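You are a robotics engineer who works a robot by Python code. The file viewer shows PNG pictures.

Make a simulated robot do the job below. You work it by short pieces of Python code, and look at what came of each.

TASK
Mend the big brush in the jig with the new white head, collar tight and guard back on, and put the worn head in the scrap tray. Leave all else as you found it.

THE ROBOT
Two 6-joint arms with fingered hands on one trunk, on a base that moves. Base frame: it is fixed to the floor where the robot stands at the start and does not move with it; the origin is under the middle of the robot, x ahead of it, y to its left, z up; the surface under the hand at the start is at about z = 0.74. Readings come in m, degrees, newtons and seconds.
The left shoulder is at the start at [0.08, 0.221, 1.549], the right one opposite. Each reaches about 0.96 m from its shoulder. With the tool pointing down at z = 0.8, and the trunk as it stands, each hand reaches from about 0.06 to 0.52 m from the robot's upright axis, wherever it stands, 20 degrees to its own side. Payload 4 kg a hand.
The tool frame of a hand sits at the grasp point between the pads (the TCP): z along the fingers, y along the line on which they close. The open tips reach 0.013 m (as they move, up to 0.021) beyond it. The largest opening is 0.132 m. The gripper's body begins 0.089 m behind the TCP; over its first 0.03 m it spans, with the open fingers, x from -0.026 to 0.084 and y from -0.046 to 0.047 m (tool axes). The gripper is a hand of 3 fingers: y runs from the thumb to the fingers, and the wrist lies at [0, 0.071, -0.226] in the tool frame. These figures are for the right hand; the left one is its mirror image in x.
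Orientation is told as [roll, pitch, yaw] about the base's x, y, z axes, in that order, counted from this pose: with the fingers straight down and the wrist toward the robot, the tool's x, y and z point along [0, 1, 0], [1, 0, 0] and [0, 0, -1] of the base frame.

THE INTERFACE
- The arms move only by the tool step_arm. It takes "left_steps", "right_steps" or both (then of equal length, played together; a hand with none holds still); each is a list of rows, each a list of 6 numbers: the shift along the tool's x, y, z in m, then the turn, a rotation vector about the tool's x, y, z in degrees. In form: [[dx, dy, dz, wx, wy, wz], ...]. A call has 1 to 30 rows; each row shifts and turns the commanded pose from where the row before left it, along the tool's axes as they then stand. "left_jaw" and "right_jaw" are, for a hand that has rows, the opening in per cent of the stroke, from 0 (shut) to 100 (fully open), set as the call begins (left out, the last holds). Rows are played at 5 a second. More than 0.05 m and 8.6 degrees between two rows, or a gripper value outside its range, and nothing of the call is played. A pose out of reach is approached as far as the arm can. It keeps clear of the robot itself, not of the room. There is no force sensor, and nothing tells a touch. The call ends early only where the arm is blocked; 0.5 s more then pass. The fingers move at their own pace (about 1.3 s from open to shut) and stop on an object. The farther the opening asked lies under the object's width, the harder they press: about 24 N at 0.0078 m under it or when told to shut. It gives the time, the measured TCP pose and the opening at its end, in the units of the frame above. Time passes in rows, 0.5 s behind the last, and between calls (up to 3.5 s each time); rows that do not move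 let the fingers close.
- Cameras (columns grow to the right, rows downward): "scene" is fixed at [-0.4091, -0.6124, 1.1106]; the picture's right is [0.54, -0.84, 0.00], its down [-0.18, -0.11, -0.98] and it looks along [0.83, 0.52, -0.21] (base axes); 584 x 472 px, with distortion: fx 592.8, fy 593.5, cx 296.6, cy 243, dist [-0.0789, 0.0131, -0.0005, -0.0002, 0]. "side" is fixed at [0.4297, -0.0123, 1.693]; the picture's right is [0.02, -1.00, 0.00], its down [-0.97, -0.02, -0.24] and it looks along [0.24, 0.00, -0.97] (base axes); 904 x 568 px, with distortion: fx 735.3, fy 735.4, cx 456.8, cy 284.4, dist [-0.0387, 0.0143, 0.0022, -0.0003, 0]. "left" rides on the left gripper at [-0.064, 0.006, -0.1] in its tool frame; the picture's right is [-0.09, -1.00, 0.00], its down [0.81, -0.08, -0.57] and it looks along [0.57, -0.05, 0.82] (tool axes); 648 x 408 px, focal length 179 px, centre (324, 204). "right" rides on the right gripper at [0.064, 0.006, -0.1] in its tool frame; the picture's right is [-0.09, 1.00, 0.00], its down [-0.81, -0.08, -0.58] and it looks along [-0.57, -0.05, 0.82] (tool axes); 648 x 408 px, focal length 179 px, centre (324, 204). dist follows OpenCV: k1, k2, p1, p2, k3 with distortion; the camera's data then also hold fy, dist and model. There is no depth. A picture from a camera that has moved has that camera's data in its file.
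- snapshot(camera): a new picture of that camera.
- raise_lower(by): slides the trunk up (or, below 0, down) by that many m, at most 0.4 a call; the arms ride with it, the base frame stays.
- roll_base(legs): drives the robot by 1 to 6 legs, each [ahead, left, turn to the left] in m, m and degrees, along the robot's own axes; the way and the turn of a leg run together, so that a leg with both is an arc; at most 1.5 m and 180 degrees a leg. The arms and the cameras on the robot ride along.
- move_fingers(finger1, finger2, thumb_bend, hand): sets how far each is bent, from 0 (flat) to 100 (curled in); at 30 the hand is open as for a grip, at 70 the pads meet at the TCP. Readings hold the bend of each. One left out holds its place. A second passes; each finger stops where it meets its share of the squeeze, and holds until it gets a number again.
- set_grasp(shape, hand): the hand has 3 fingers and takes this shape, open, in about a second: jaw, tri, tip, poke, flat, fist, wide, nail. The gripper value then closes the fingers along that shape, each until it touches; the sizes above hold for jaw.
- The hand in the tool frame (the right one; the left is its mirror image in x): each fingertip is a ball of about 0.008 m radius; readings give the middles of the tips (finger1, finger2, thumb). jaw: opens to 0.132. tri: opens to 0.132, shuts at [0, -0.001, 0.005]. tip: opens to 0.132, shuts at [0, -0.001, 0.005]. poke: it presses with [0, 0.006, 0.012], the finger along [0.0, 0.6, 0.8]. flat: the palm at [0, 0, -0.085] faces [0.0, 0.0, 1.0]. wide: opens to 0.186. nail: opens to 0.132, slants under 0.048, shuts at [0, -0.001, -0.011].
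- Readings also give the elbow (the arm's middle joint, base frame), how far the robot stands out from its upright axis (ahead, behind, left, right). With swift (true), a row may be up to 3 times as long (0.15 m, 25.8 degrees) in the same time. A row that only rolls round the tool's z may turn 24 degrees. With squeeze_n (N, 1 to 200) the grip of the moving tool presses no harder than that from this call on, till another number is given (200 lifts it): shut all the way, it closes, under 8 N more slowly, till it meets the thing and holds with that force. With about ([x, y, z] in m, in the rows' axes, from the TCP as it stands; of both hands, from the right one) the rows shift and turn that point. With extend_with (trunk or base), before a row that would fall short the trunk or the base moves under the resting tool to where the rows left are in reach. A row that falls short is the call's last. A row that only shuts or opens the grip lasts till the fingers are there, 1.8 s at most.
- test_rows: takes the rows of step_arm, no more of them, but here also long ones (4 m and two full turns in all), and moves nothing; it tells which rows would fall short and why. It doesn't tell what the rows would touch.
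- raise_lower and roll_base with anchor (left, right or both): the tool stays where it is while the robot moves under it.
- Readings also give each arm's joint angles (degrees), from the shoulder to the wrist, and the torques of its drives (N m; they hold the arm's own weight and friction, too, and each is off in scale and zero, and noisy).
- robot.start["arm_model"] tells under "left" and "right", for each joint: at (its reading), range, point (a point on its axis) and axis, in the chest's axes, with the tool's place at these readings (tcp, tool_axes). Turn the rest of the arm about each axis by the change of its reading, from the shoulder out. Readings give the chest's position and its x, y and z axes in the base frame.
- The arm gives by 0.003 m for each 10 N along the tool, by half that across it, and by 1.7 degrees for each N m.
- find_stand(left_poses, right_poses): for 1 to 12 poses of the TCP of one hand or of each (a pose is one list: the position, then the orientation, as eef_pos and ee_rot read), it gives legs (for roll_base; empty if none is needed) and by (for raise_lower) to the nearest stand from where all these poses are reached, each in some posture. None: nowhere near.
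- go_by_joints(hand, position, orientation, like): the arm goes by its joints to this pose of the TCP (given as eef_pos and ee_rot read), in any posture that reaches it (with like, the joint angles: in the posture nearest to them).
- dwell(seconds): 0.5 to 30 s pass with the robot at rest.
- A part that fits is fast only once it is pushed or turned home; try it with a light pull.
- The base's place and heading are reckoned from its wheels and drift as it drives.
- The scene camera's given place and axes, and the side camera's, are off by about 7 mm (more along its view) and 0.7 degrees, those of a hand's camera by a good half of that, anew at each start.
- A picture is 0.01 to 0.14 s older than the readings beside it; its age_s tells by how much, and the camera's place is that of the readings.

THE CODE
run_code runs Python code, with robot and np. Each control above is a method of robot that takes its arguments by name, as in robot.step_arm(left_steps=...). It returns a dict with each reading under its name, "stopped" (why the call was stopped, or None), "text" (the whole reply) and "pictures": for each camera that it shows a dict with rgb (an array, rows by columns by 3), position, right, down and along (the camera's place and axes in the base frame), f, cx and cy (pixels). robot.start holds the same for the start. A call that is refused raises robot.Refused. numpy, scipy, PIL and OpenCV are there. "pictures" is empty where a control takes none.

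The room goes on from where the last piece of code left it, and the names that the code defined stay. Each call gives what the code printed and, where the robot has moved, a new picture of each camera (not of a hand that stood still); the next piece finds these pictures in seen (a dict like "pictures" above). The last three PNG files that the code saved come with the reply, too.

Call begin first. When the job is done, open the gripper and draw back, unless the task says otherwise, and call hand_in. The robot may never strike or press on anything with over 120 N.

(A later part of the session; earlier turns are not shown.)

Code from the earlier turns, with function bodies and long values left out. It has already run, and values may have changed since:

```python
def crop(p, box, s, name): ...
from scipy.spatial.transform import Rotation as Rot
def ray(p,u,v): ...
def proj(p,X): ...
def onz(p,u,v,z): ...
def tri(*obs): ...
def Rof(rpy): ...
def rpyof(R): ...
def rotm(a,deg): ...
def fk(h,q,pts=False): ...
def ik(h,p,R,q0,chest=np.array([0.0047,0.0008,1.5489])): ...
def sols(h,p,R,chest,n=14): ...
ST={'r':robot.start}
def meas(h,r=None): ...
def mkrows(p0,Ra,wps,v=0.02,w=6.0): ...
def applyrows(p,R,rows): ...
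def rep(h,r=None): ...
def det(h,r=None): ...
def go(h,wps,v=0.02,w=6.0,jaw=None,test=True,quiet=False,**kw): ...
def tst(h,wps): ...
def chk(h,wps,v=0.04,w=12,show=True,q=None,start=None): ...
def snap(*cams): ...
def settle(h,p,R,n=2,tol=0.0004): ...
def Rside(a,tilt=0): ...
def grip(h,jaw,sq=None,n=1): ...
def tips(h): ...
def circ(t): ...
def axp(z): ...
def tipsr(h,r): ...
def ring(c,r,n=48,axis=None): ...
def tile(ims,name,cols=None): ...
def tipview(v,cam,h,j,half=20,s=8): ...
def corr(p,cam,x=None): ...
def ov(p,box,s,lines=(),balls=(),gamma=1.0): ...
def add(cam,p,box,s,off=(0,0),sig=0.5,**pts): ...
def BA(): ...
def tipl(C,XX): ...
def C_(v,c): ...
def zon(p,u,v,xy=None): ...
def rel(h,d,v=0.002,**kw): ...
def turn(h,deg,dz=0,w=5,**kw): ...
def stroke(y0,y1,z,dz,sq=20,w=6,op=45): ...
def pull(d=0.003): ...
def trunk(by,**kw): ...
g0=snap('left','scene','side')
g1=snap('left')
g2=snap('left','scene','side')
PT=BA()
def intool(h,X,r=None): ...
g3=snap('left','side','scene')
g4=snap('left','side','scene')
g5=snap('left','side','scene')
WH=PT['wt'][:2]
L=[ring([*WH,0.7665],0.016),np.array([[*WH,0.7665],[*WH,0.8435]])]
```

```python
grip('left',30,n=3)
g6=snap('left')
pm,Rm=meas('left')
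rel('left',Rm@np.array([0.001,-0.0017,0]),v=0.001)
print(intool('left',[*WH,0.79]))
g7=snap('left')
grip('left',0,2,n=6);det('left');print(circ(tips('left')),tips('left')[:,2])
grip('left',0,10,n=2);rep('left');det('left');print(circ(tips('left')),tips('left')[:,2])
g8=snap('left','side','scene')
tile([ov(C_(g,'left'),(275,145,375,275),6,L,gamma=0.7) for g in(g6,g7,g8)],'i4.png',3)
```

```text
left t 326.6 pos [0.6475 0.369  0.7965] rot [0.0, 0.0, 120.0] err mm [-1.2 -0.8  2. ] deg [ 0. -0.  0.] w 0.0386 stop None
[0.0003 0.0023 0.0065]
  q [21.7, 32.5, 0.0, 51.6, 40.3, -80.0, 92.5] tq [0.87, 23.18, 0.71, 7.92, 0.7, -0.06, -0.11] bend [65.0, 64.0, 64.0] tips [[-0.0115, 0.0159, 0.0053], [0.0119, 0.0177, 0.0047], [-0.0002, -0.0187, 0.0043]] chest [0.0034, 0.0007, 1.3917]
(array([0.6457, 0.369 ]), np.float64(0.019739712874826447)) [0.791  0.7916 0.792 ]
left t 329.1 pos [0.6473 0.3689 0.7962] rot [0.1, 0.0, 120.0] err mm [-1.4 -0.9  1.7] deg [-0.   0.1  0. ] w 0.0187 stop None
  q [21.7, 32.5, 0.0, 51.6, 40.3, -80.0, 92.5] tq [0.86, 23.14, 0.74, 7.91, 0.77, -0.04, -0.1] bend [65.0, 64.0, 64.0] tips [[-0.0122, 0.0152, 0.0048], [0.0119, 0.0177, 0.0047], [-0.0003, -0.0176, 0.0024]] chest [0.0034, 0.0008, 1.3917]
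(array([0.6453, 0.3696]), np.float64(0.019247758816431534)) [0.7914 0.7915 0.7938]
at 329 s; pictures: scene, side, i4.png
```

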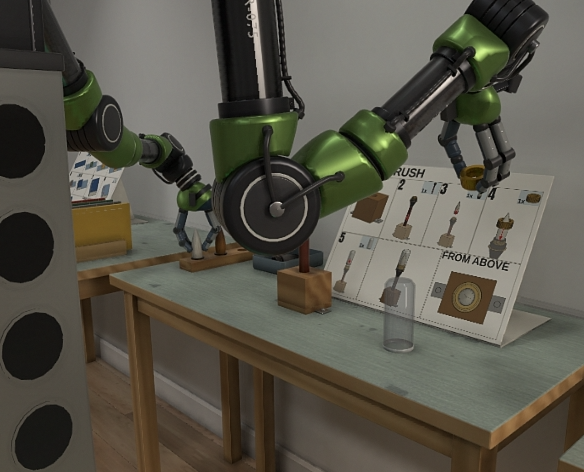

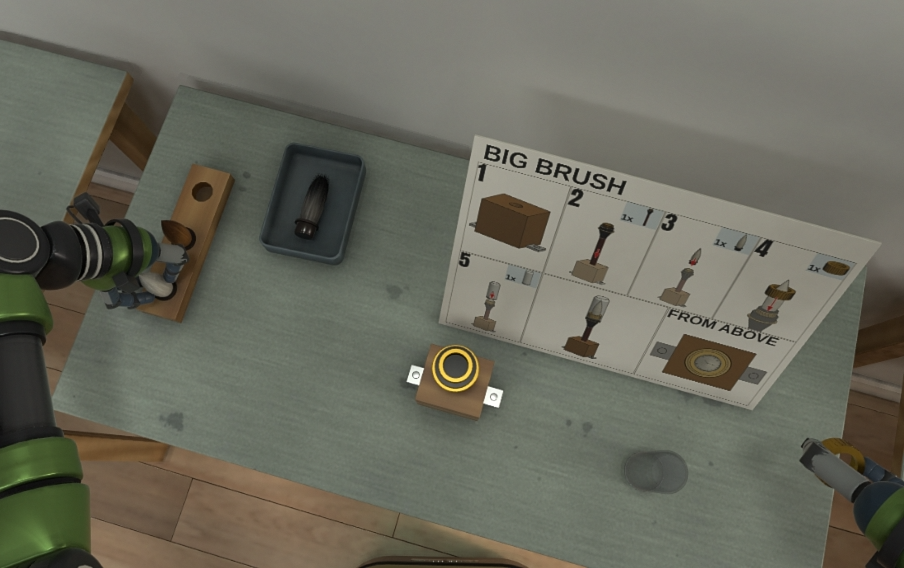

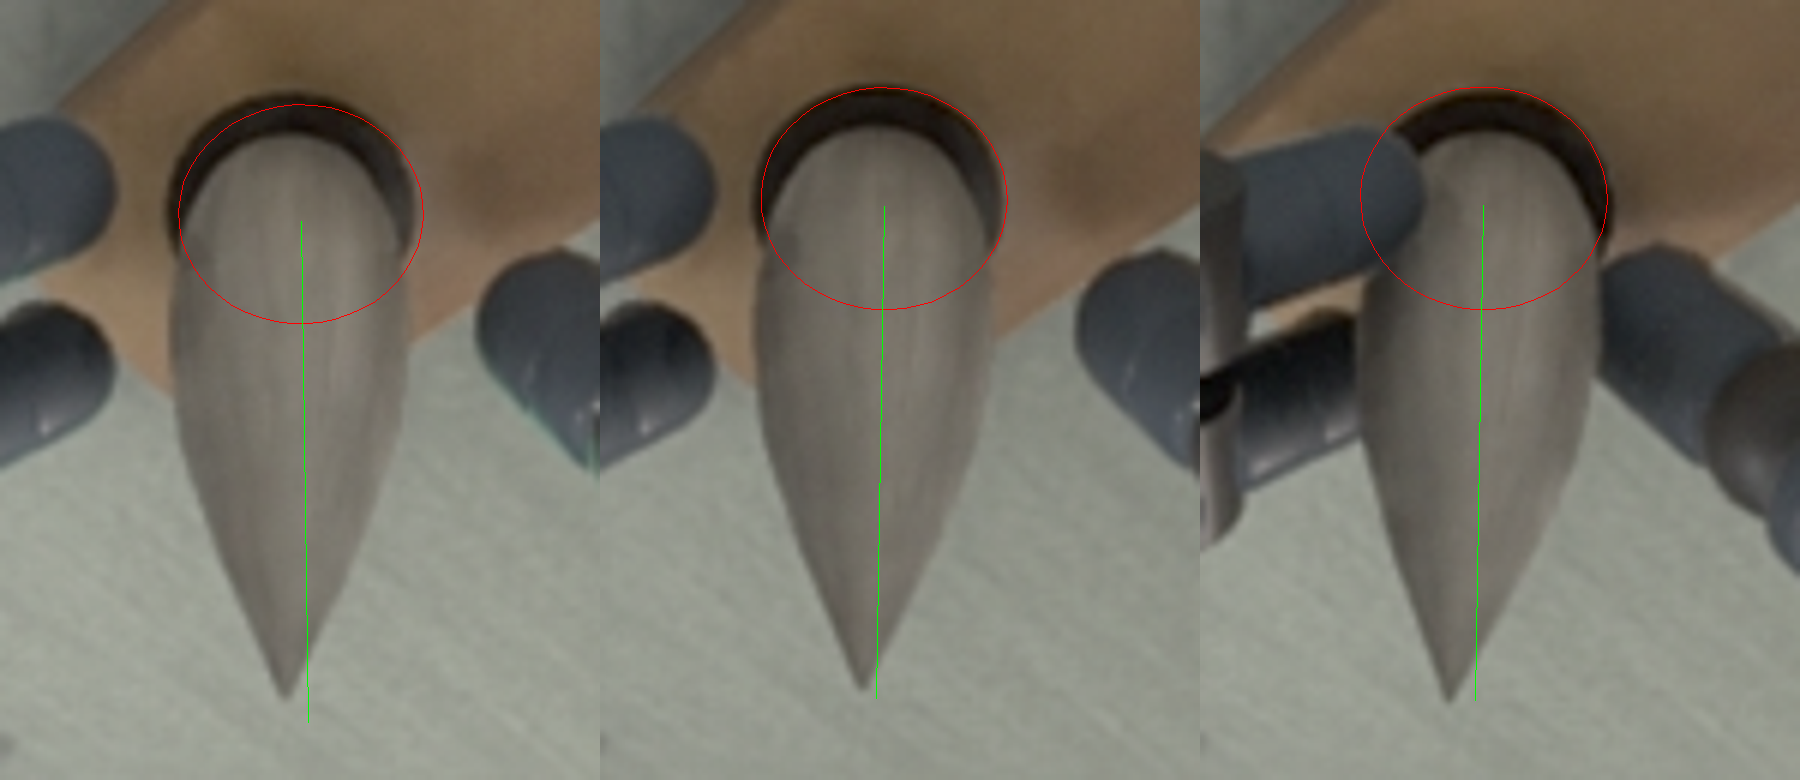

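```python
WG=(meas('left'),ST['r'])
rel('left',[0,0,0.02],v=0.002);g9=snap('left','scene')
rel('left',[0,0,0.10],v=0.01);det('left')
g10=snap('left','scene','side')
tile([ov(C_(g,'left'),(275,135,375,275),6,gamma=0.7) for g in(g8,g9,g10)],'i5.png',3)
```

```text
left t 331.5 pos [0.6476 0.3691 0.8146] rot [0.1, 0.0, 120.0] err mm [-1.1 -0.7  0.1] deg [-0.   0.1  0. ] w 0.0182 stop None
left t 334.0 pos [0.6474 0.3696 0.9165] rot [0.0, 0.1, 120.0] err mm [-1.3 -0.2  2. ] deg [-0.1 -0.1  0. ] w 0.0182 stop None
  q [21.7, 31.6, 0.0, 73.2, 39.8, -96.0, 105.8] tq [0.02, 23.6, 0.76, 8.19, 0.76, -0.01, -0.08] bend [65.0, 65.0, 64.0] tips [[-0.0118, 0.0156, 0.0061], [0.0112, 0.0169, 0.0049], [0.0007, -0.0186, 0.004]] chest [0.0034, 0.0008, 1.3917]
at 334 s; pictures: scene, left, side, i5.png
```

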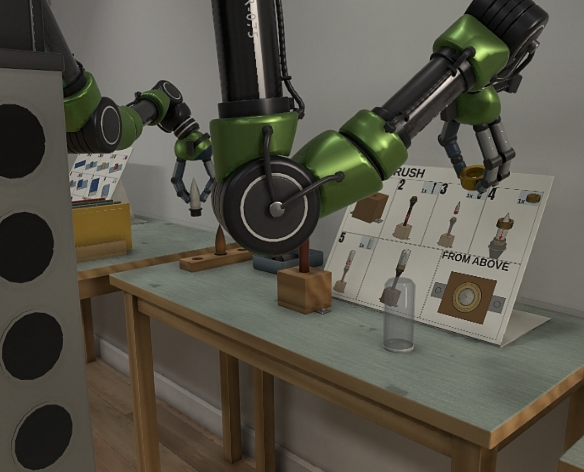

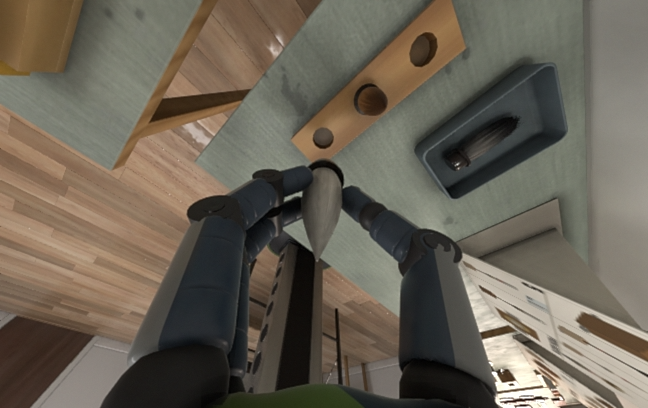

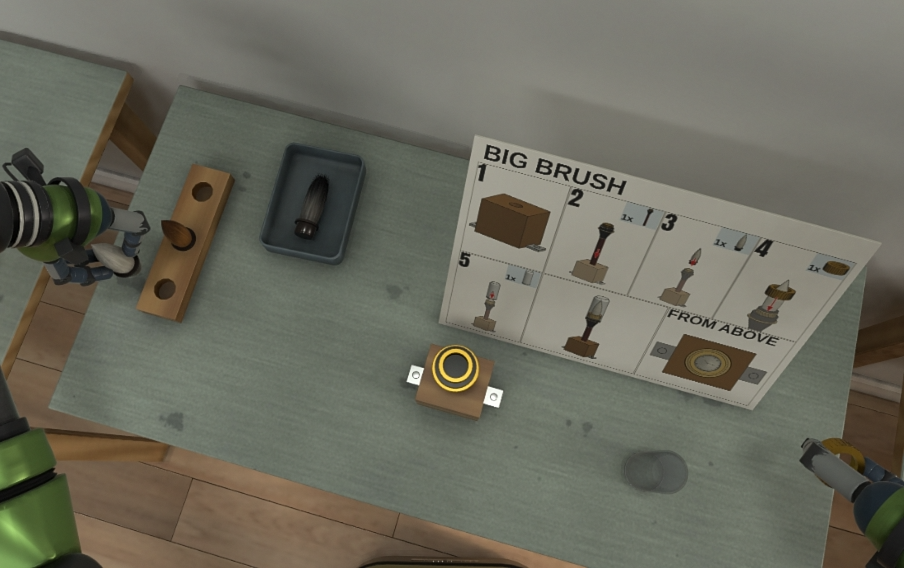

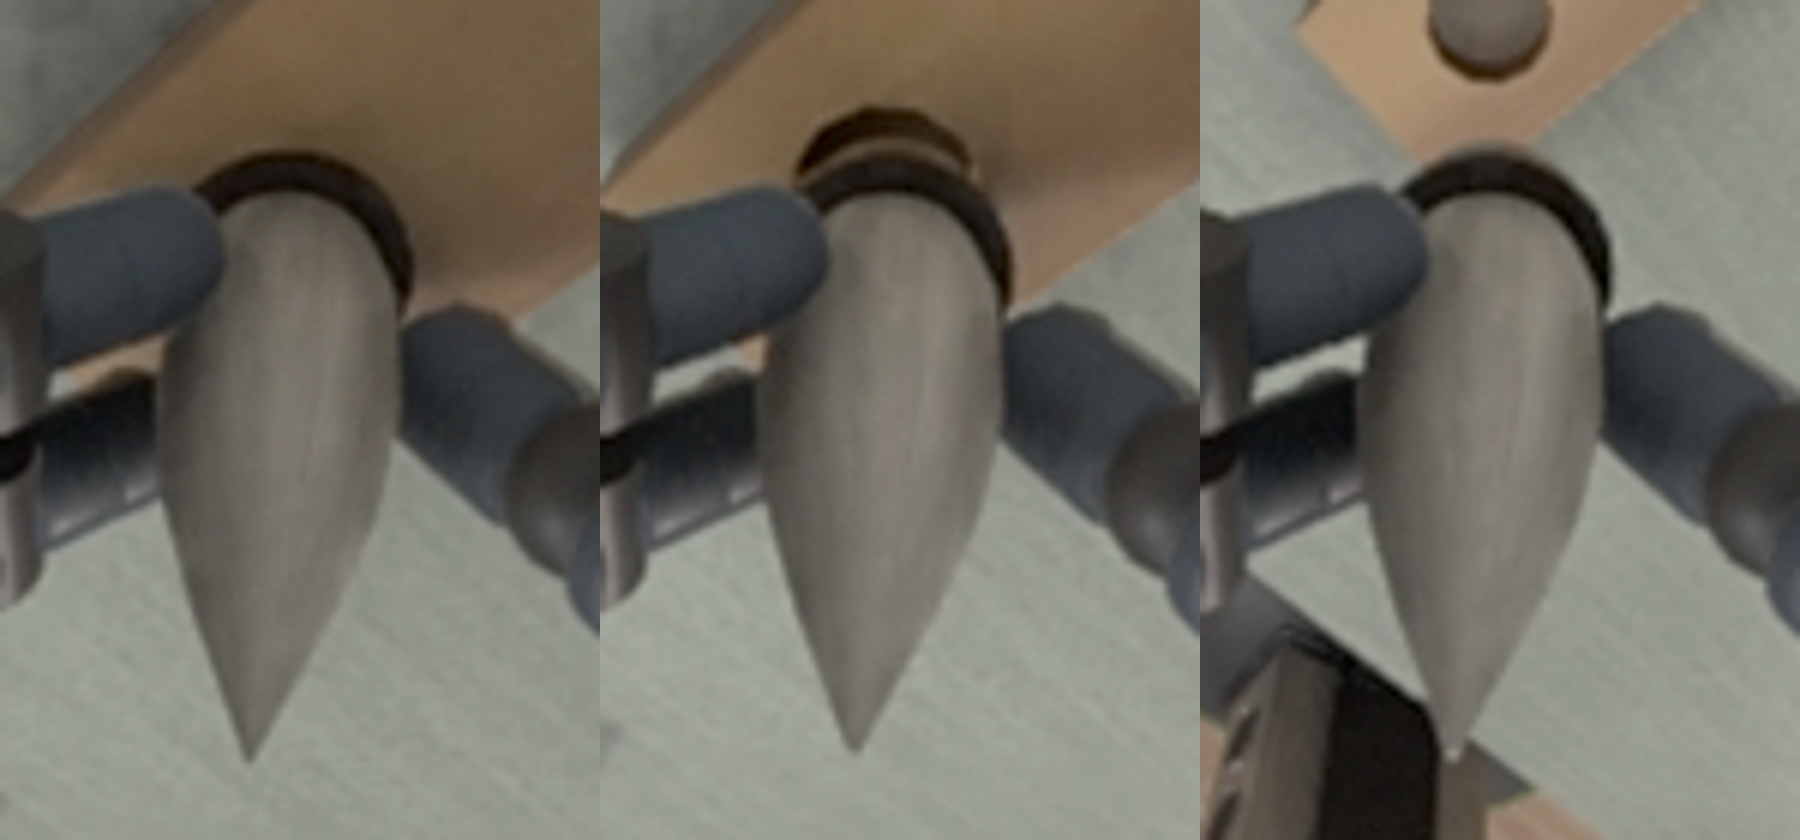

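```python
go('left',[([0.61,0.26,0.93],[0,0,120])],v=0.012)
trunk(0.14)
wpr=[([0.46,-0.25,1.07],[0,0,-120]),([0.46,-0.20,1.0],[0,0,-120])]
chk('right',wpr,v=0.08);go('right',wpr,v=0.015)
wp=[([0.56,0.09,1.04],[0,0,120]),(axp(1.02)+[0.002,0,0],[0,0,120])]
chk('left',wp,v=0.08);go('left',wp,v=0.012);det('left')
h0=snap('left','right','scene','side')
uR=proj(C_(h0,'right'),axp(0.97))[0].astype(int);print(uR)
tile([ov(C_(h0,'left'),(275,115,375,275),5.5,gamma=0.7),ov(C_(h0,'scene'),(275,120,335,230),8,gamma=0.7),ov(C_(h0,'right'),(max(0,uR[0]-80),uR[1]-80,uR[0]+60,uR[1]+80),4.5,gamma=0.7)],'j1.png',3)
```

```text
left t 336.5 pos [0.6096 0.2591 0.9318] rot [0.0, 0.0, 120.0] err mm [-0.4 -0.9  1.8] deg [-0. -0.  0.] w 0.0182 stop None
left t 338.9 pos [0.6091 0.2603 1.0707] rot [0.1, 0.0, 120.0] err mm [-0.9  0.3  0.7] deg [-0.   0.1  0. ] w 0.0182 stop None
right t 338.9 pos [ 0.4378 -0.3605  1.1594] rot [22.0, 12.0, -117.8] err mm [-2.2 -0.5 -0.6] deg [-0.2  0.1 -0.2] w 0.0342 stop None
[0.0037, 0.001, 1.5315] [-0.785, 0.055] None
[ 0.447 -0.323  1.13 ] [  15.    8. -119.] [  31.   -3.  130.   51. -106.  108.] 0.0
[ 0.453 -0.287  1.1  ] [   7.    4. -120.] [  23.   -2.  126.   44. -105.  114.] 0.0
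[ 0.46 -0.25  1.07] [   0.    0. -120.] [  15.    0.  119.   40. -104.  121.] 0.0
[ 0.46  -0.225  1.035] [   0.    0. -120.] [ 11.  -2. 116.  38. -97. 120.] 0.0
[ 0.46 -0.2   1.  ] [   0.    0. -120.] [  7.  -4. 112.  36. -90. 119.] 0.0
right t 342.7 pos [ 0.4574 -0.2003  0.9992] rot [0.3, -0.2, -120.2] err mm [-2.6 -0.3 -0.8] deg [-0.3 -0.2 -0.2] w 0.0342 stop None
[0.593 0.203 1.06 ] [  0.   0. 120.] [  5.  18.  95.  36. -93. 123.] 0.0
[0.577 0.147 1.05 ] [  0.   0. 120.] [ -2.  15.  98.  33. -89. 128.] 0.0
[0.56 0.09 1.04] [  0.   0. 120.] [ -9.  12.  99.  30. -85. 134.] 0.0
[0.547 0.04  1.03 ] [  0.   0. 120.] [-16.  12.  98.  27. -80. 138.] 0.0
[ 0.533 -0.01   1.02 ] [  0.   0. 120.] [-22.  12.  96.  24. -76. 143.] 0.0
left t 348.0 pos [ 0.5318 -0.0116  1.0217] rot [0.0, 0.0, 120.0] err mm [-1.5 -1.3  1.7] deg [-0. -0.  0.] w 0.0182 stop None
  q [-22.3, 11.4, 0.0, 97.8, 23.8, -76.8, 143.6] tq [0.89, 16.29, 0.7, 8.41, 0.55, 0.26, -0.1] bend [65.0, 65.0, 64.0] tips [[-0.0122, 0.0158, 0.0052], [0.0112, 0.0169, 0.0049], [0.0007, -0.0186, 0.004]] chest [0.0035, -0.0016, 1.5316]
[112 224]
at 348 s; pictures: scene, right, left, side, j1.png
```

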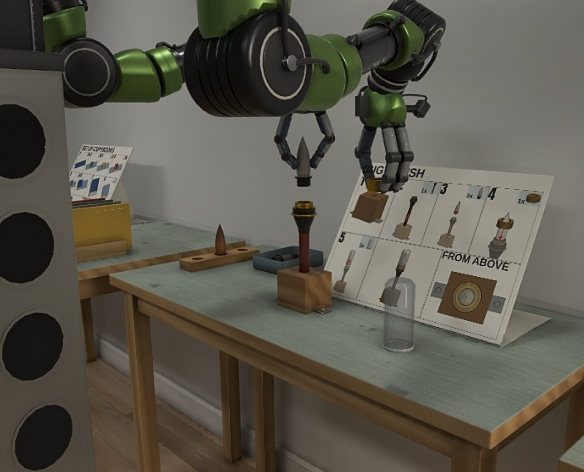

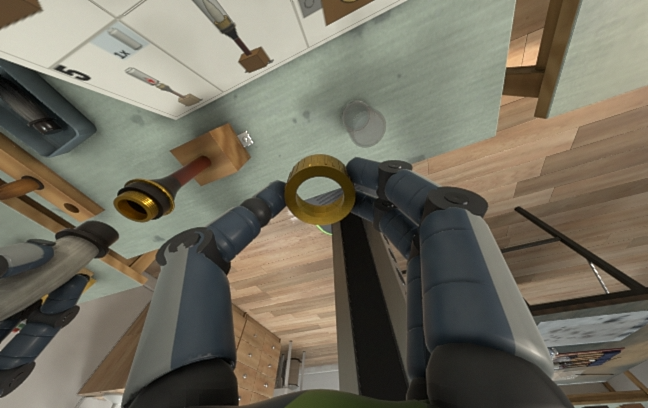

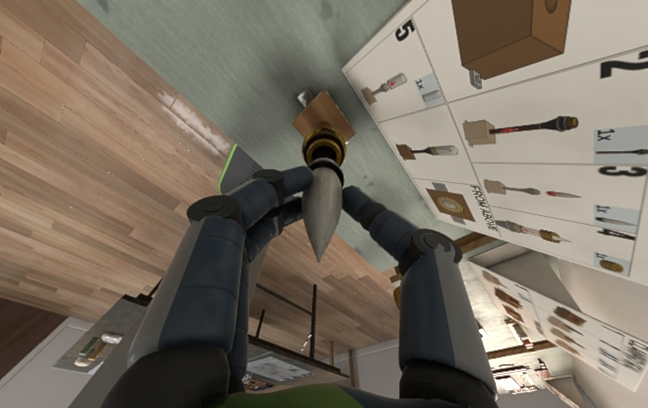

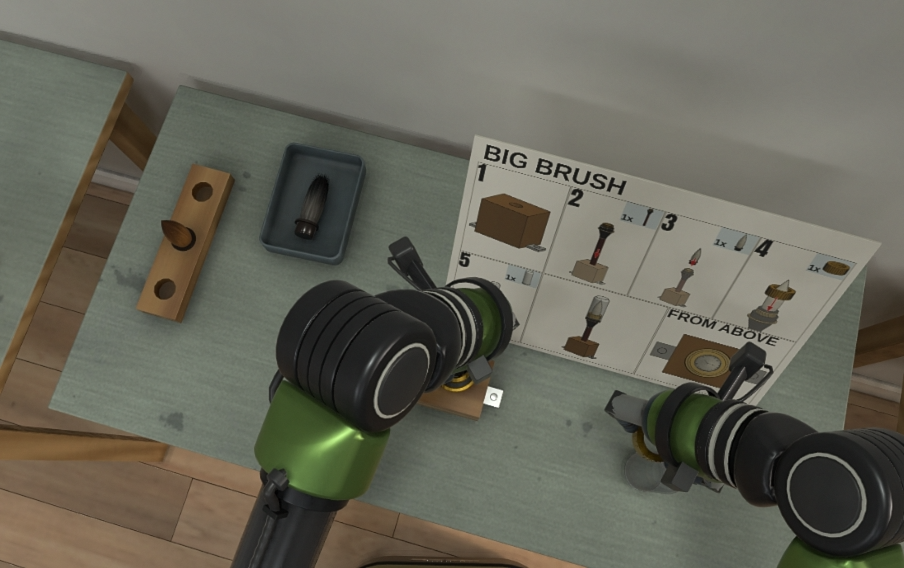

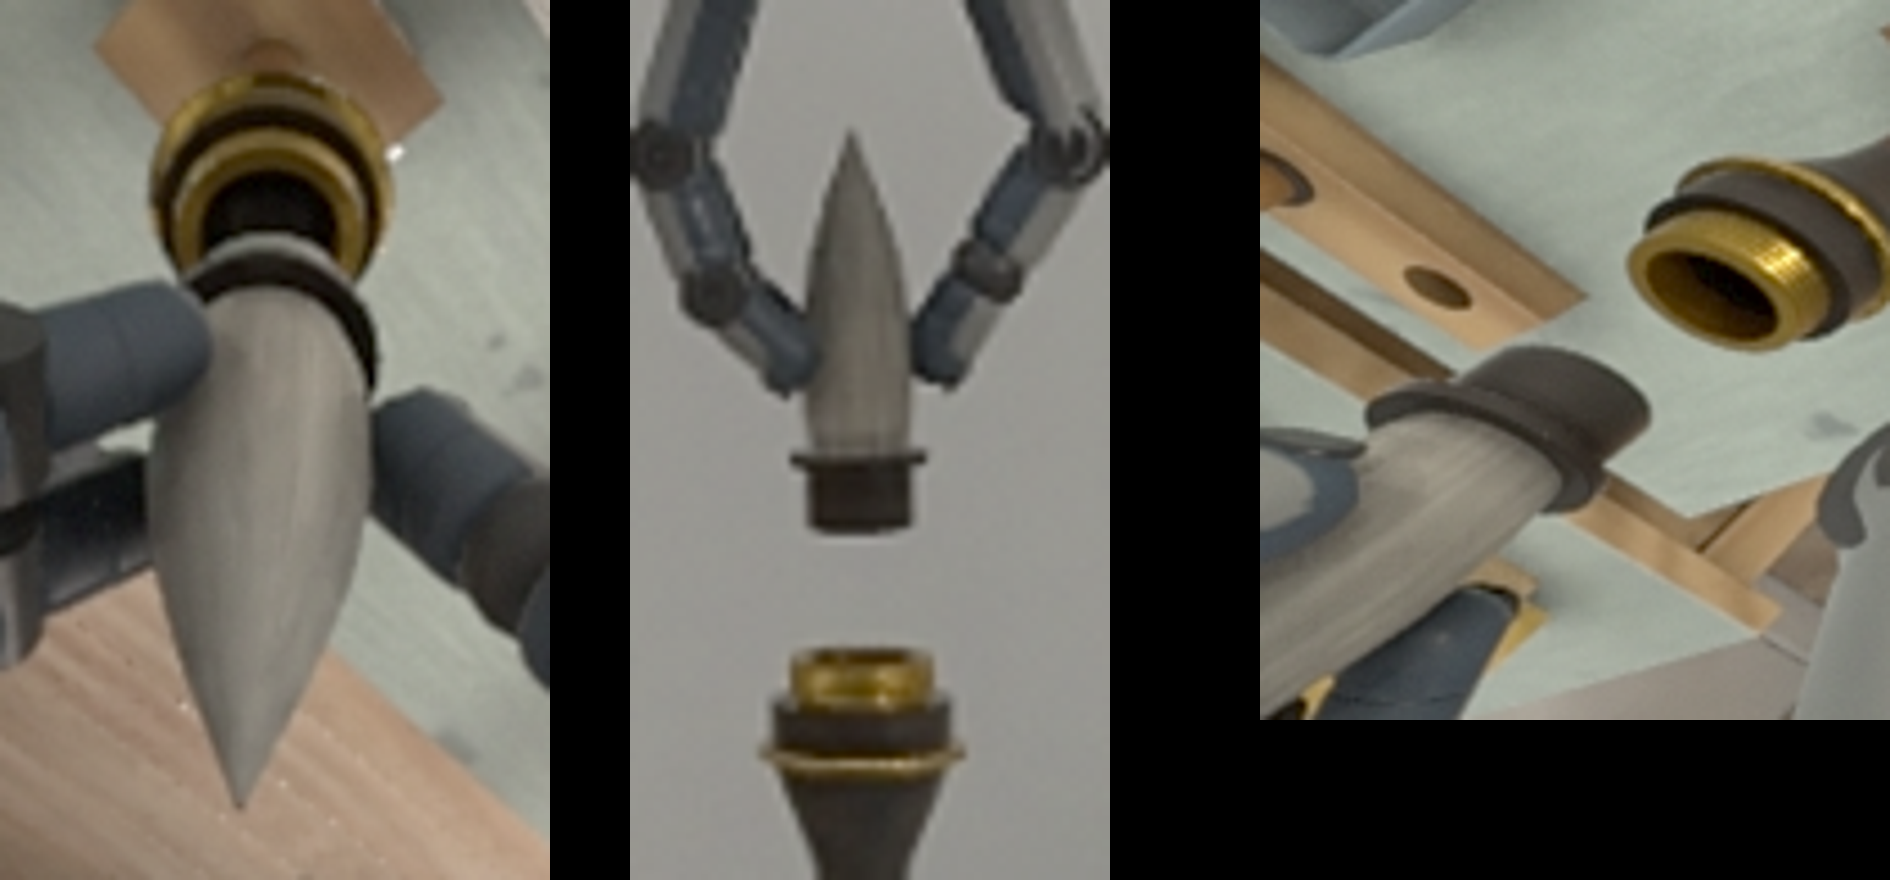

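```python
def ringd(c,d,r,n=48):
    d=np.array(d)/np.linalg.norm(d);a=np.cross(d,[1,0,0.01]);a/=np.linalg.norm(a);b=np.cross(d,a)
    t=np.linspace(0,2*np.pi,n+1)[:,None];return np.array(c)+r*(np.cos(t)*a+np.sin(t)*b)
HF=np.array([0.001,0.0005,0.0325]);HT=np.array([0.0005,0.0035,-0.0475])
def headlines(r):
    p,R=meas('left',r);F=p+R@HF;Tt=p+R@HT;d=(Tt-F)/np.linalg.norm(Tt-F)
    return [ringd(F-0.015*d,d,0.012),ringd(F+0.0025*d,d,0.016),np.array([F-0.015*d,Tt]),ring(axp(0.9445),0.0125),ring(axp(0.9445),0.0165),ring(axp(0.9215),0.025)]
def show(h,name):
    L=headlines(h['r']);uR=proj(C_(h,'right'),axp(0.965))[0].astype(int)
    tile([ov(C_(h,'left'),(285,120,365,270),7,L,gamma=0.7),ov(C_(h,'scene'),(285,130,325,225),11,L,gamma=0.7),ov(C_(h,'right'),(max(0,uR[0]-55),uR[1]-60,uR[0]+55,uR[1]+60),6,L,gamma=0.7)],name,3)
show(h0,'j2.png')
```

```text
at 348 s; pictures: j2.png
```

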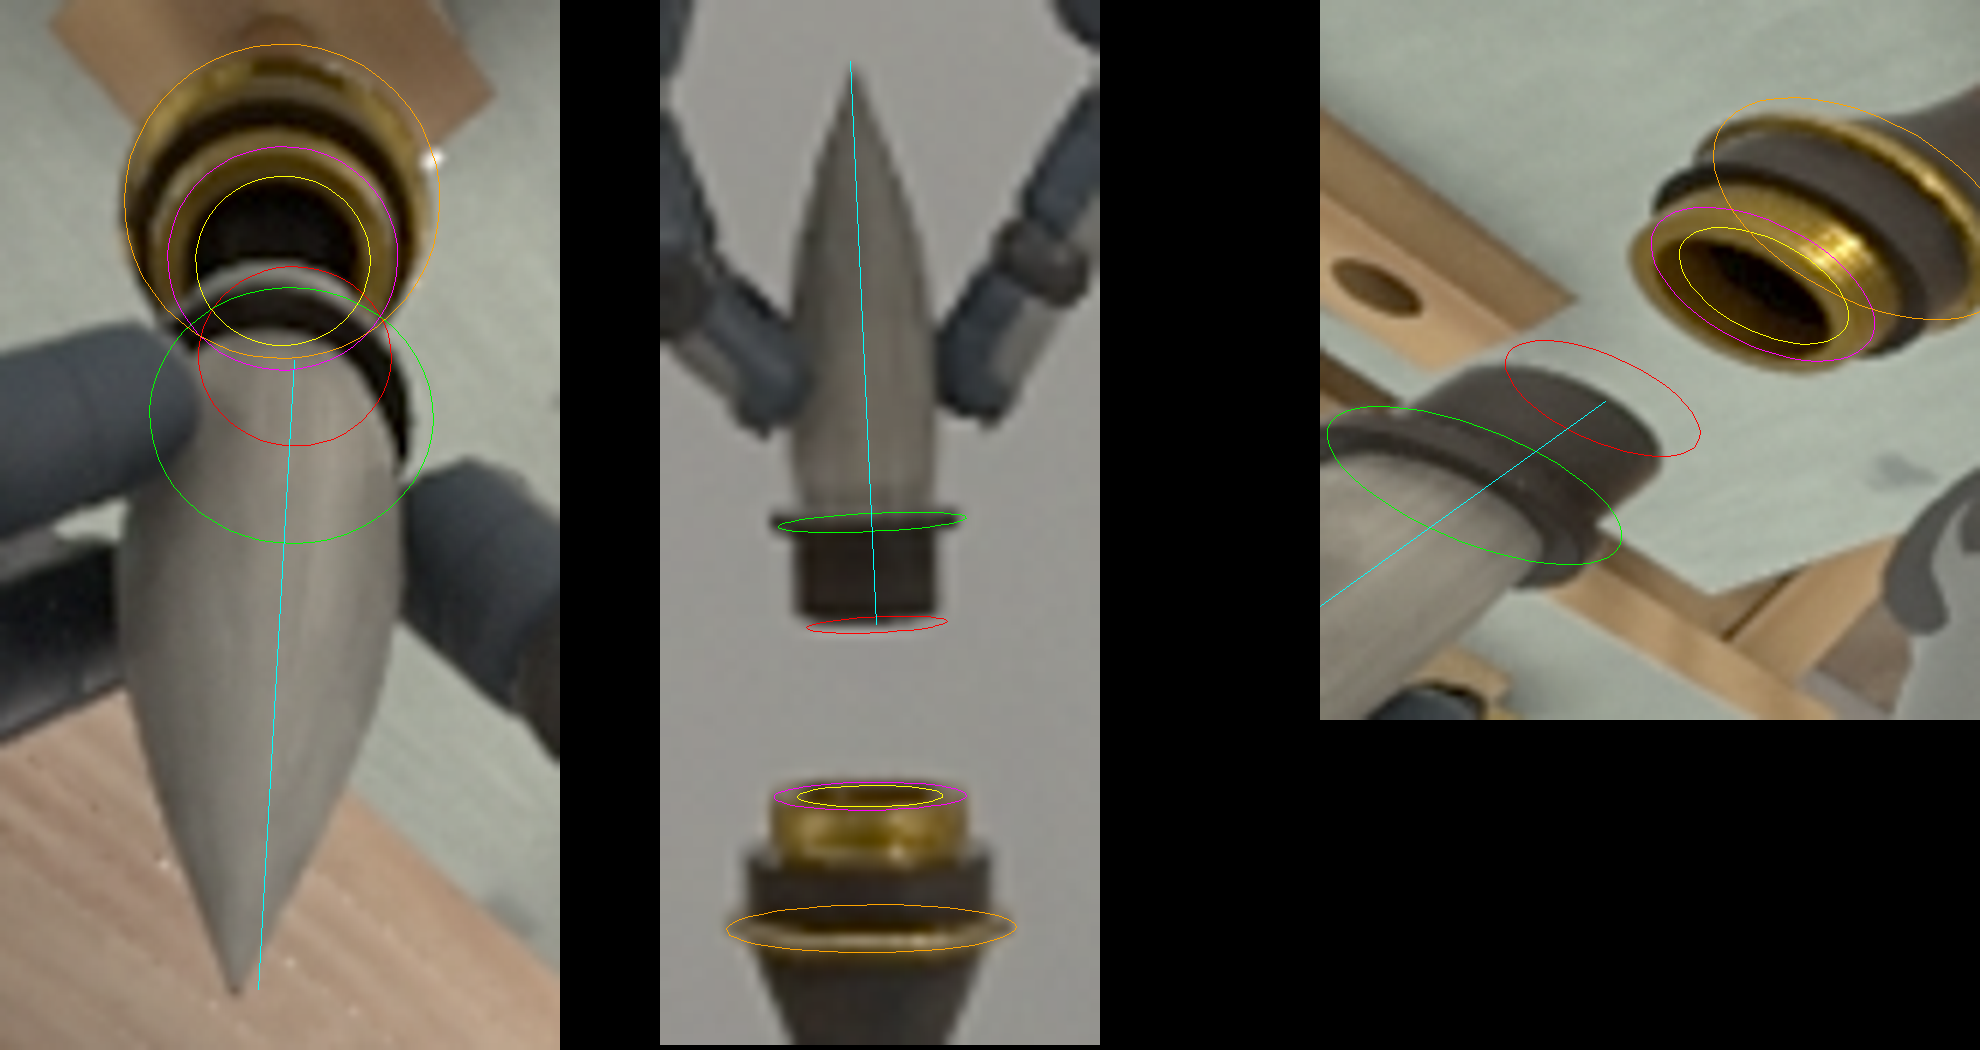

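```python
HF=np.array([0.001,0.0017,0.0318]);HT=np.array([0.0005,0.0034,-0.047])
dh=(HT-HF)/np.linalg.norm(HT-HF);HP=HF-0.015*dh
Rb=Rof([0,0,120]);v_=Rb@dh;ax_=np.cross(v_,[0,0,1]);RL=Rot.from_rotvec(ax_).as_matrix()@Rb
print(rpyof(RL),RL@dh)
def plug(): p,R=meas('left');return p+R@HP
def aim(z,n=4,tol=0.0005):
    for i in range(n):
        e=axp(z)-plug()
        if np.linalg.norm(e[:2])<tol and abs(e[2])<0.0015:break
        rel('left',e*np.array([0.7,0.7,0.7]),v=0.002,quiet=True)
    print('plug off mm',np.round((plug()-axp(z))*1000,1),i)
go('left',[(axp(0.951)-RL@HP+[0.0015,0.001,-0.001],RL)],v=0.004);print(plug())
aim(0.9485)
h1=snap('left','right','scene');det('left');show(h1,'j3.png')
```

```text
[ -0.3635  -1.2358 120.0039] [-0.  0.  1.]
left t 350.2 pos [ 0.5333 -0.0107  0.9984] rot [-0.6, -1.2, 120.0] err mm [-1.4  0.3  1.6] deg [ 0.1 -0.2 -0. ] w 0.0181 stop None
[ 0.5316 -0.009   0.9516]
plug off mm [-1.3 -1.5 -0.8] 3
  q [-23.1, 11.4, 0.0, 93.6, 22.7, -73.3, 142.5] tq [-0.07, 16.88, 0.8, 8.16, 0.29, 0.28, -0.04] bend [66.0, 65.0, 64.0] tips [[-0.0117, 0.0151, 0.0049], [0.0123, 0.0169, 0.0042], [-0.0001, -0.0182, 0.004]] chest [0.0035, -0.0015, 1.5316]
at 353 s; pictures: scene, left, side, j3.png
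```

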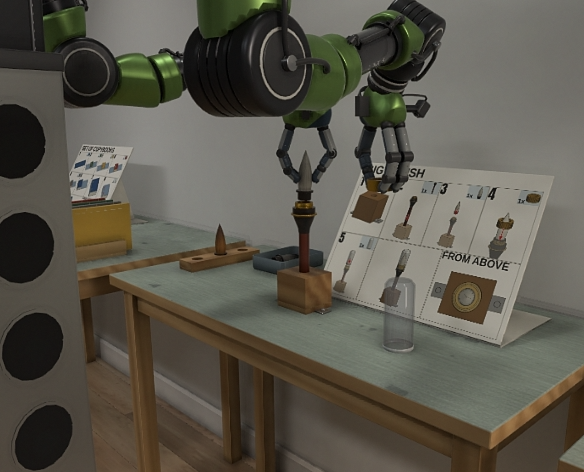

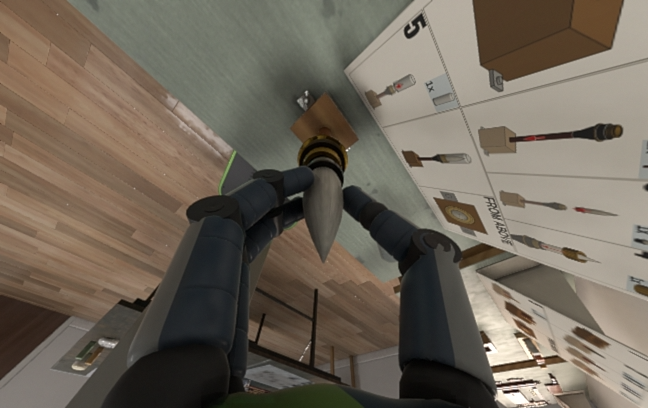

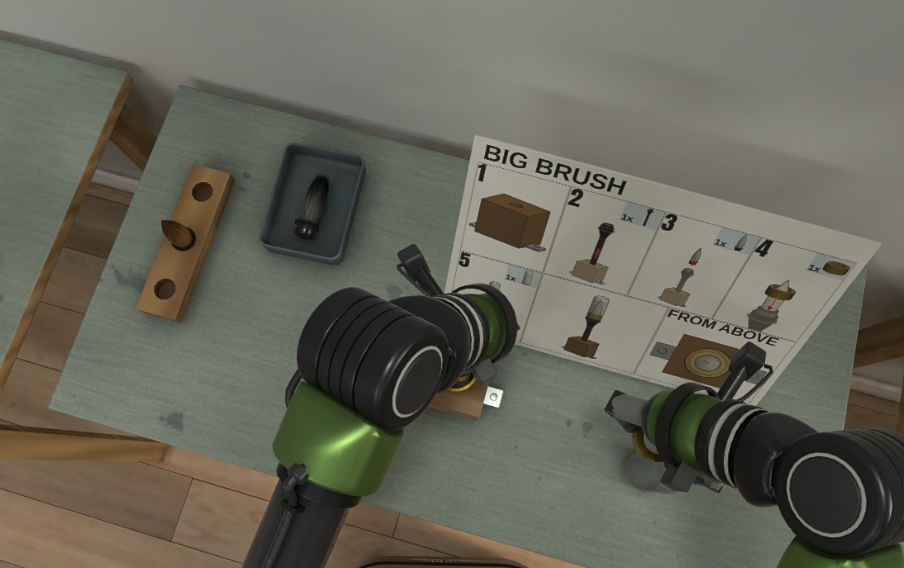

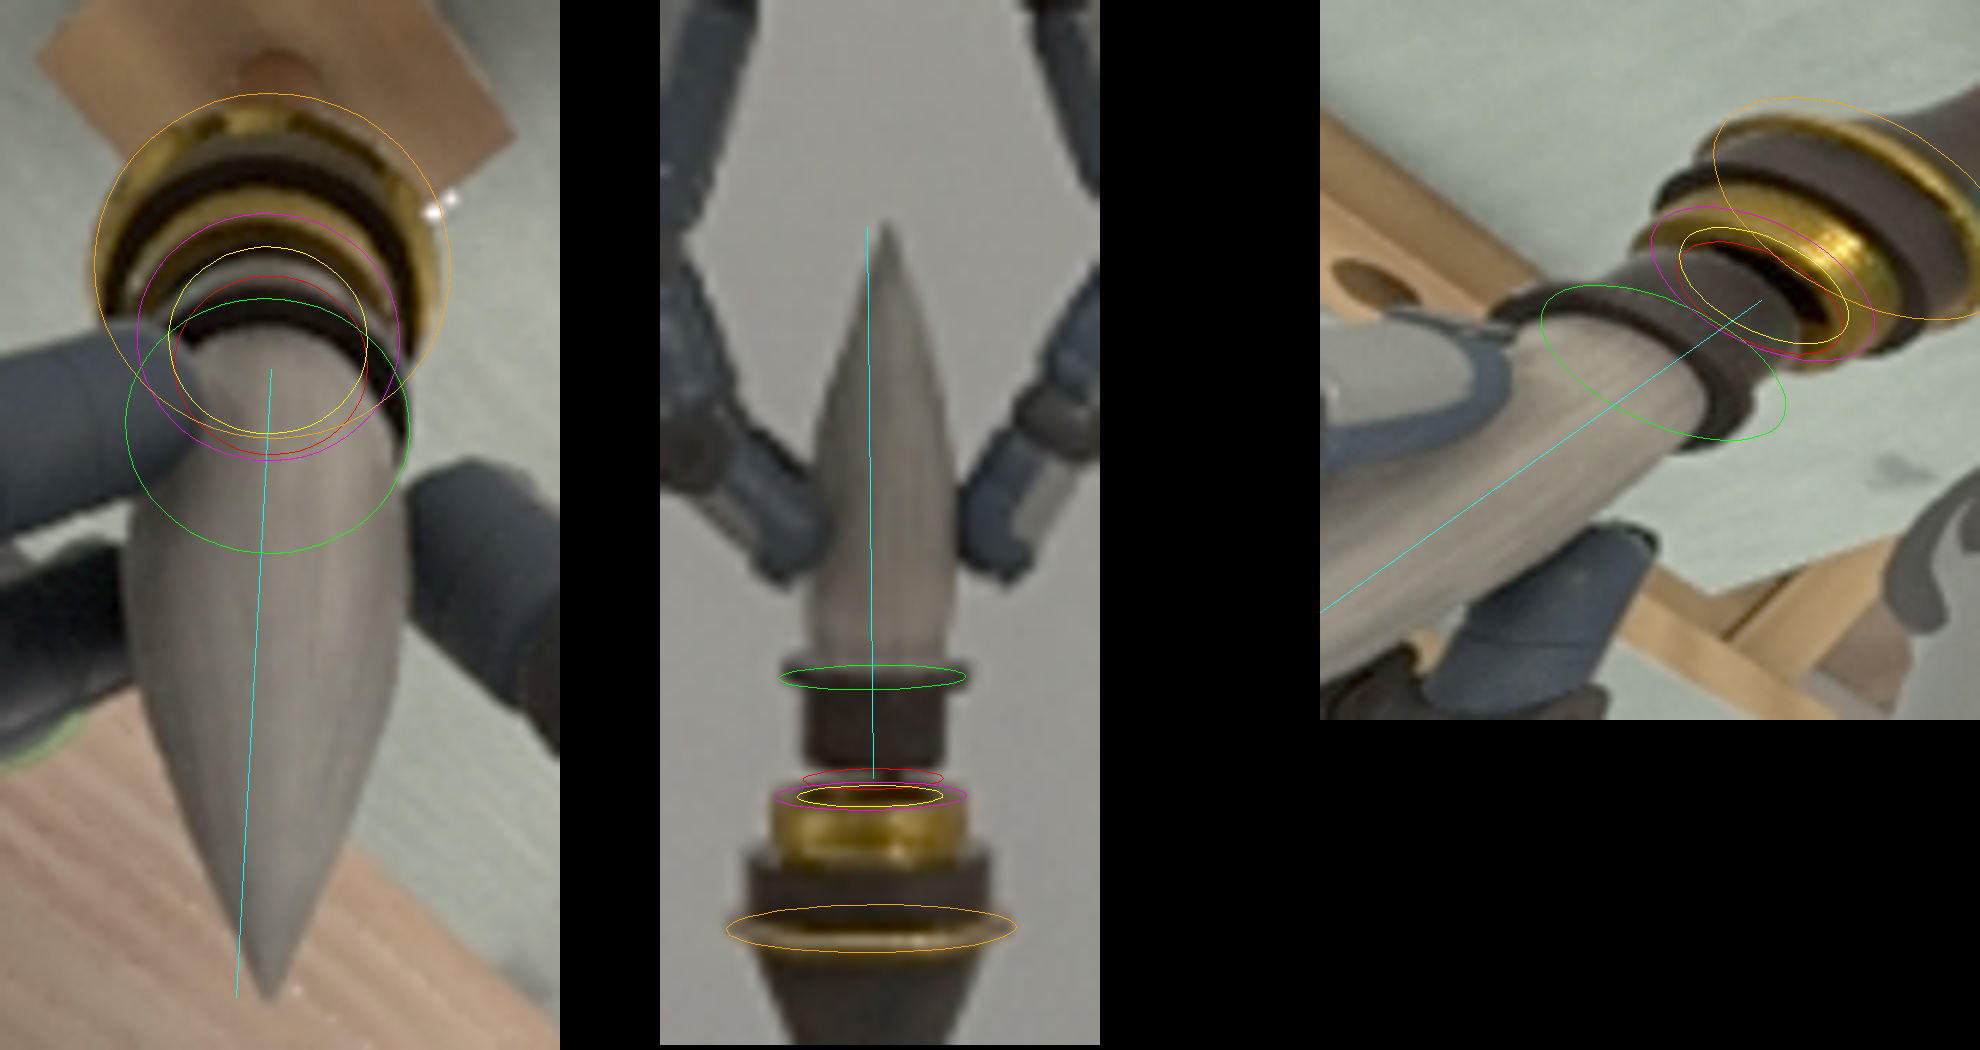

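```python
HP=intool('left',axp(0.9497)+[0.0012,-0.0003,0]);HT=np.array([0.0008,0.0002,-0.0475])
dh=(HT-HP)/np.linalg.norm(HT-HP);HF=HP+0.0145*dh;print(HP,HF,dh)
v_=Rb@dh;RL=Rot.from_rotvec(0.8*np.cross(v_,[0,0,1])).as_matrix()@Rb;print(rpyof(RL))
go('left',[(axp(0.949)-RL@HP+[0.0015,0.0008,-0.001],RL)],v=0.002,w=0.7);print((plug()-axp(0.949))*1000)
aim(0.9485,n=3,tol=0.0007)
h2=snap('left','right','scene');det('left');show(h2,'j4.png')
```

```text
[-0.0017  0.0012  0.0449] [-0.0013  0.001   0.0304] [ 0.0268 -0.0105 -0.9996]
[  1.227    0.4826 120.0052]
left t 353.8 pos [ 0.5308 -0.0105  0.993 ] rot [1.0, 0.3, 120.0] err mm [-1.8  0.   0.1] deg [ 0.3 -0.1 -0. ] w 0.0183 stop None
[-0.198   1.0572 -0.8823]
plug off mm [-0.7 -0.2  0.2] 2
  q [-21.9, 10.9, 0.0, 93.8, 25.5, -73.0, 141.7] tq [0.77, 16.05, 0.85, 8.66, 0.51, 0.2, -0.13] bend [66.0, 65.0, 64.0] tips [[-0.0117, 0.0151, 0.0049], [0.0123, 0.0169, 0.0042], [-0.0001, -0.0182, 0.004]] chest [0.0035, -0.0015, 1.5316]
at 355 s; pictures: scene, side, j4.png
```

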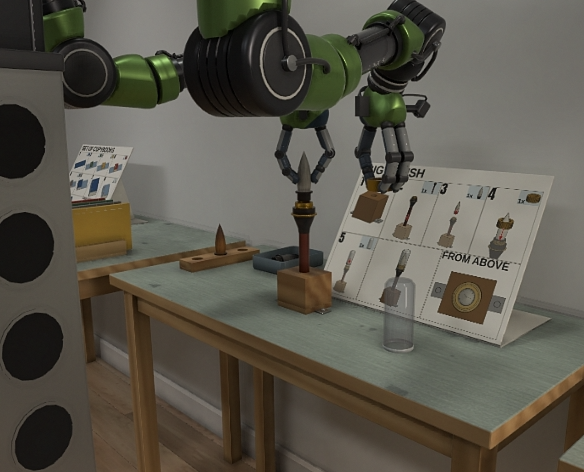

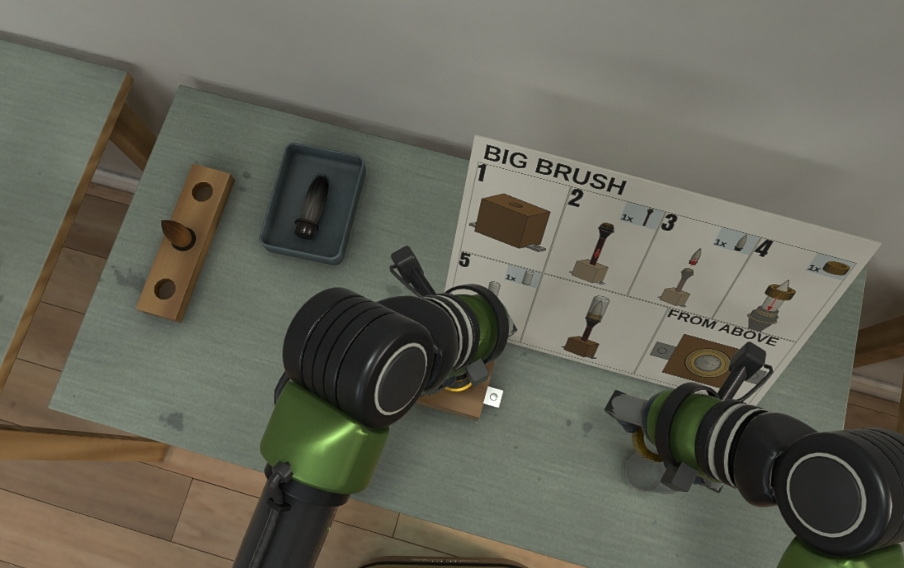

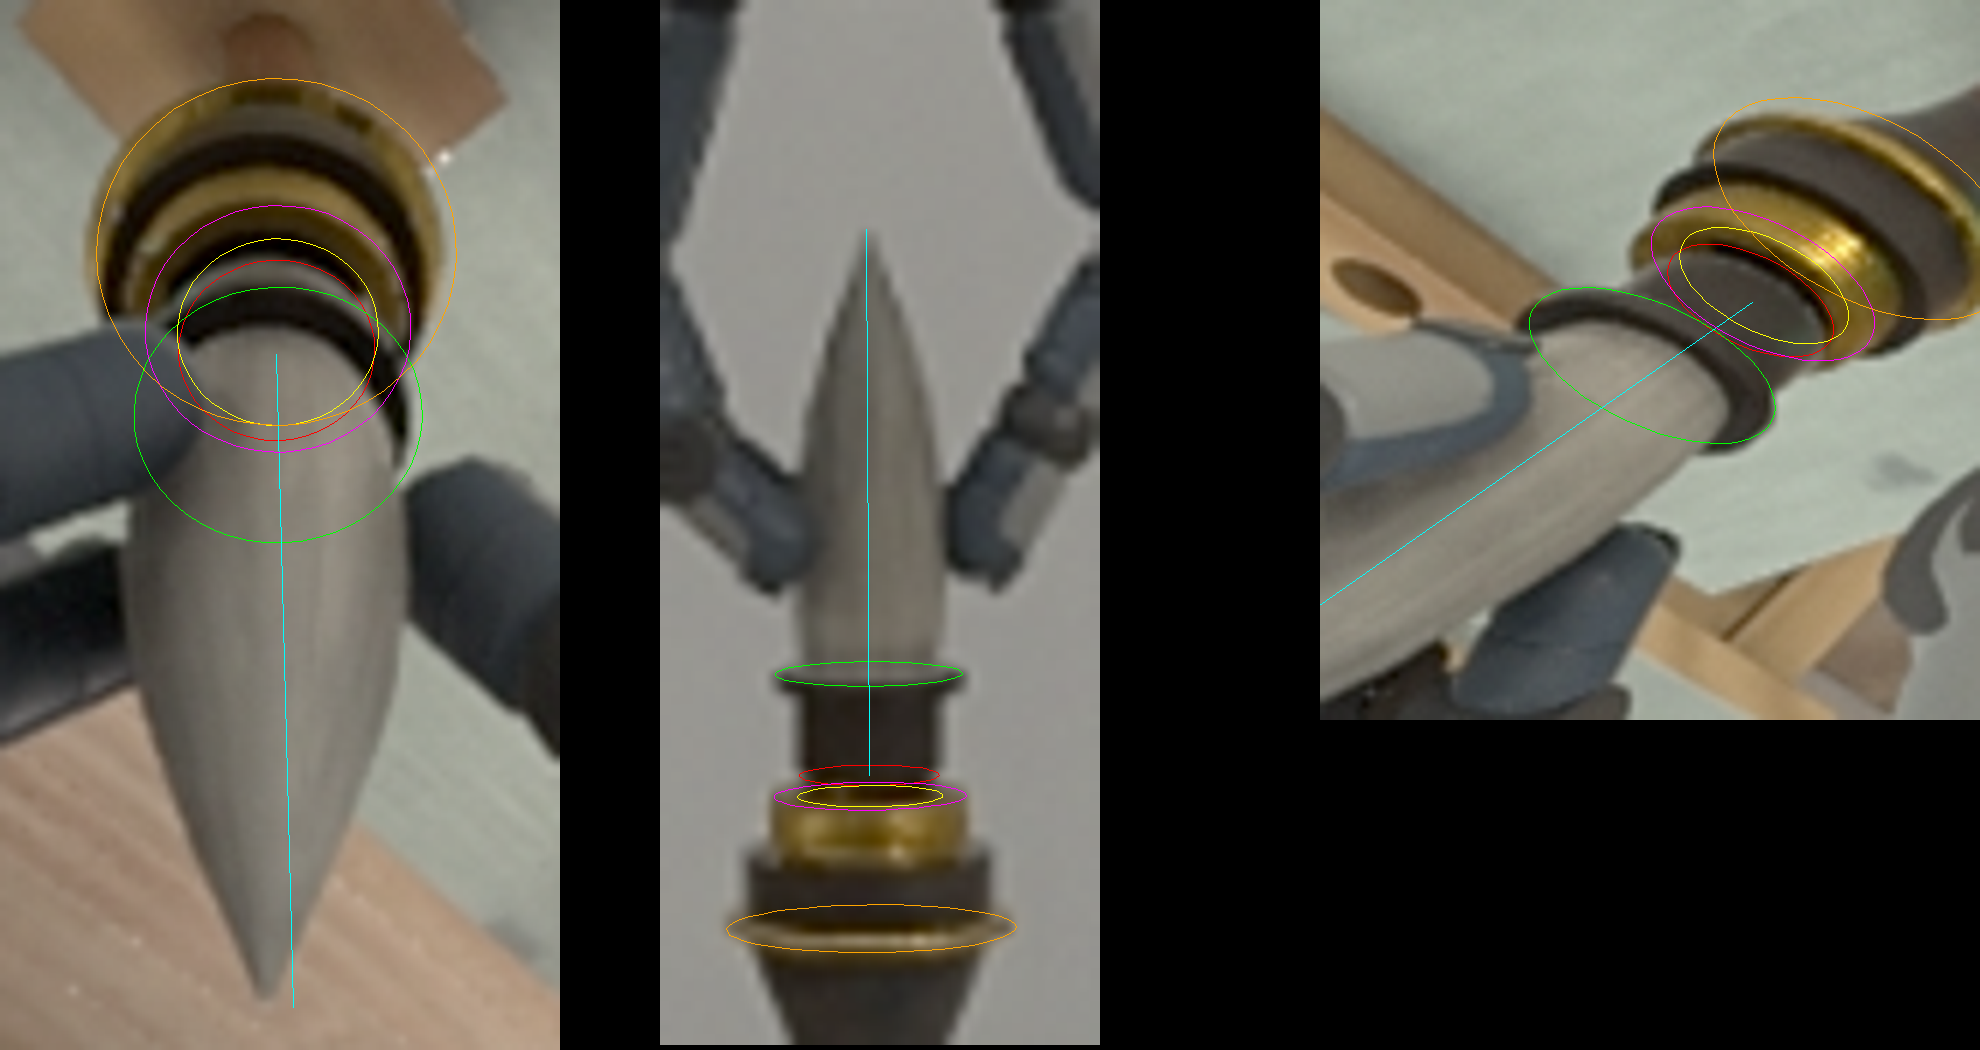

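```python
rel('left',[0.0005,0,-0.003],v=0.001);print((plug()-axp(0.9445))*1000);det('left')
rel('left',[0,0,-0.004],v=0.001);print((plug()-axp(0.9445))*1000);det('left')
h3=snap('left','right','scene');show(h3,'j5.png')
```

```text
left t 356.1 pos [ 0.5306 -0.0127  0.9913] rot [1.3, 0.4, 119.9] err mm [-3.4 -0.8  1. ] deg [ 0.   0.1 -0.1] w 0.0184 stop None
[-0.5605 -1.3284  1.9121]
  q [-21.9, 11.0, 0.0, 93.2, 25.6, -72.6, 141.6] tq [0.61, 16.8, 0.66, 8.2, 0.57, 0.29, -0.19] bend [66.0, 65.0, 64.0] tips [[-0.0117, 0.0151, 0.0049], [0.0123, 0.0169, 0.0042], [-0.0001, -0.0182, 0.004]] chest [0.0034, -0.0015, 1.5316]
left t 357.2 pos [ 0.5332 -0.0121  0.9868] rot [1.2, 0.3, 120.1] err mm [-0.8 -0.2  0.5] deg [0.2 0.1 0.1] w 0.0184 stop None
[ 2.0643 -0.6208 -2.5851]
  q [-21.9, 10.9, 0.0, 92.7, 25.6, -72.1, 141.3] tq [0.11, 15.4, 0.87, 8.7, 0.71, 0.29, -0.09] bend [66.0, 65.0, 64.0] tips [[-0.0117, 0.0151, 0.0049], [0.0123, 0.0169, 0.0042], [-0.0001, -0.0182, 0.004]] chest [0.0035, -0.0013, 1.5316]
at 357 s; pictures: scene, left, side, j5.png
```

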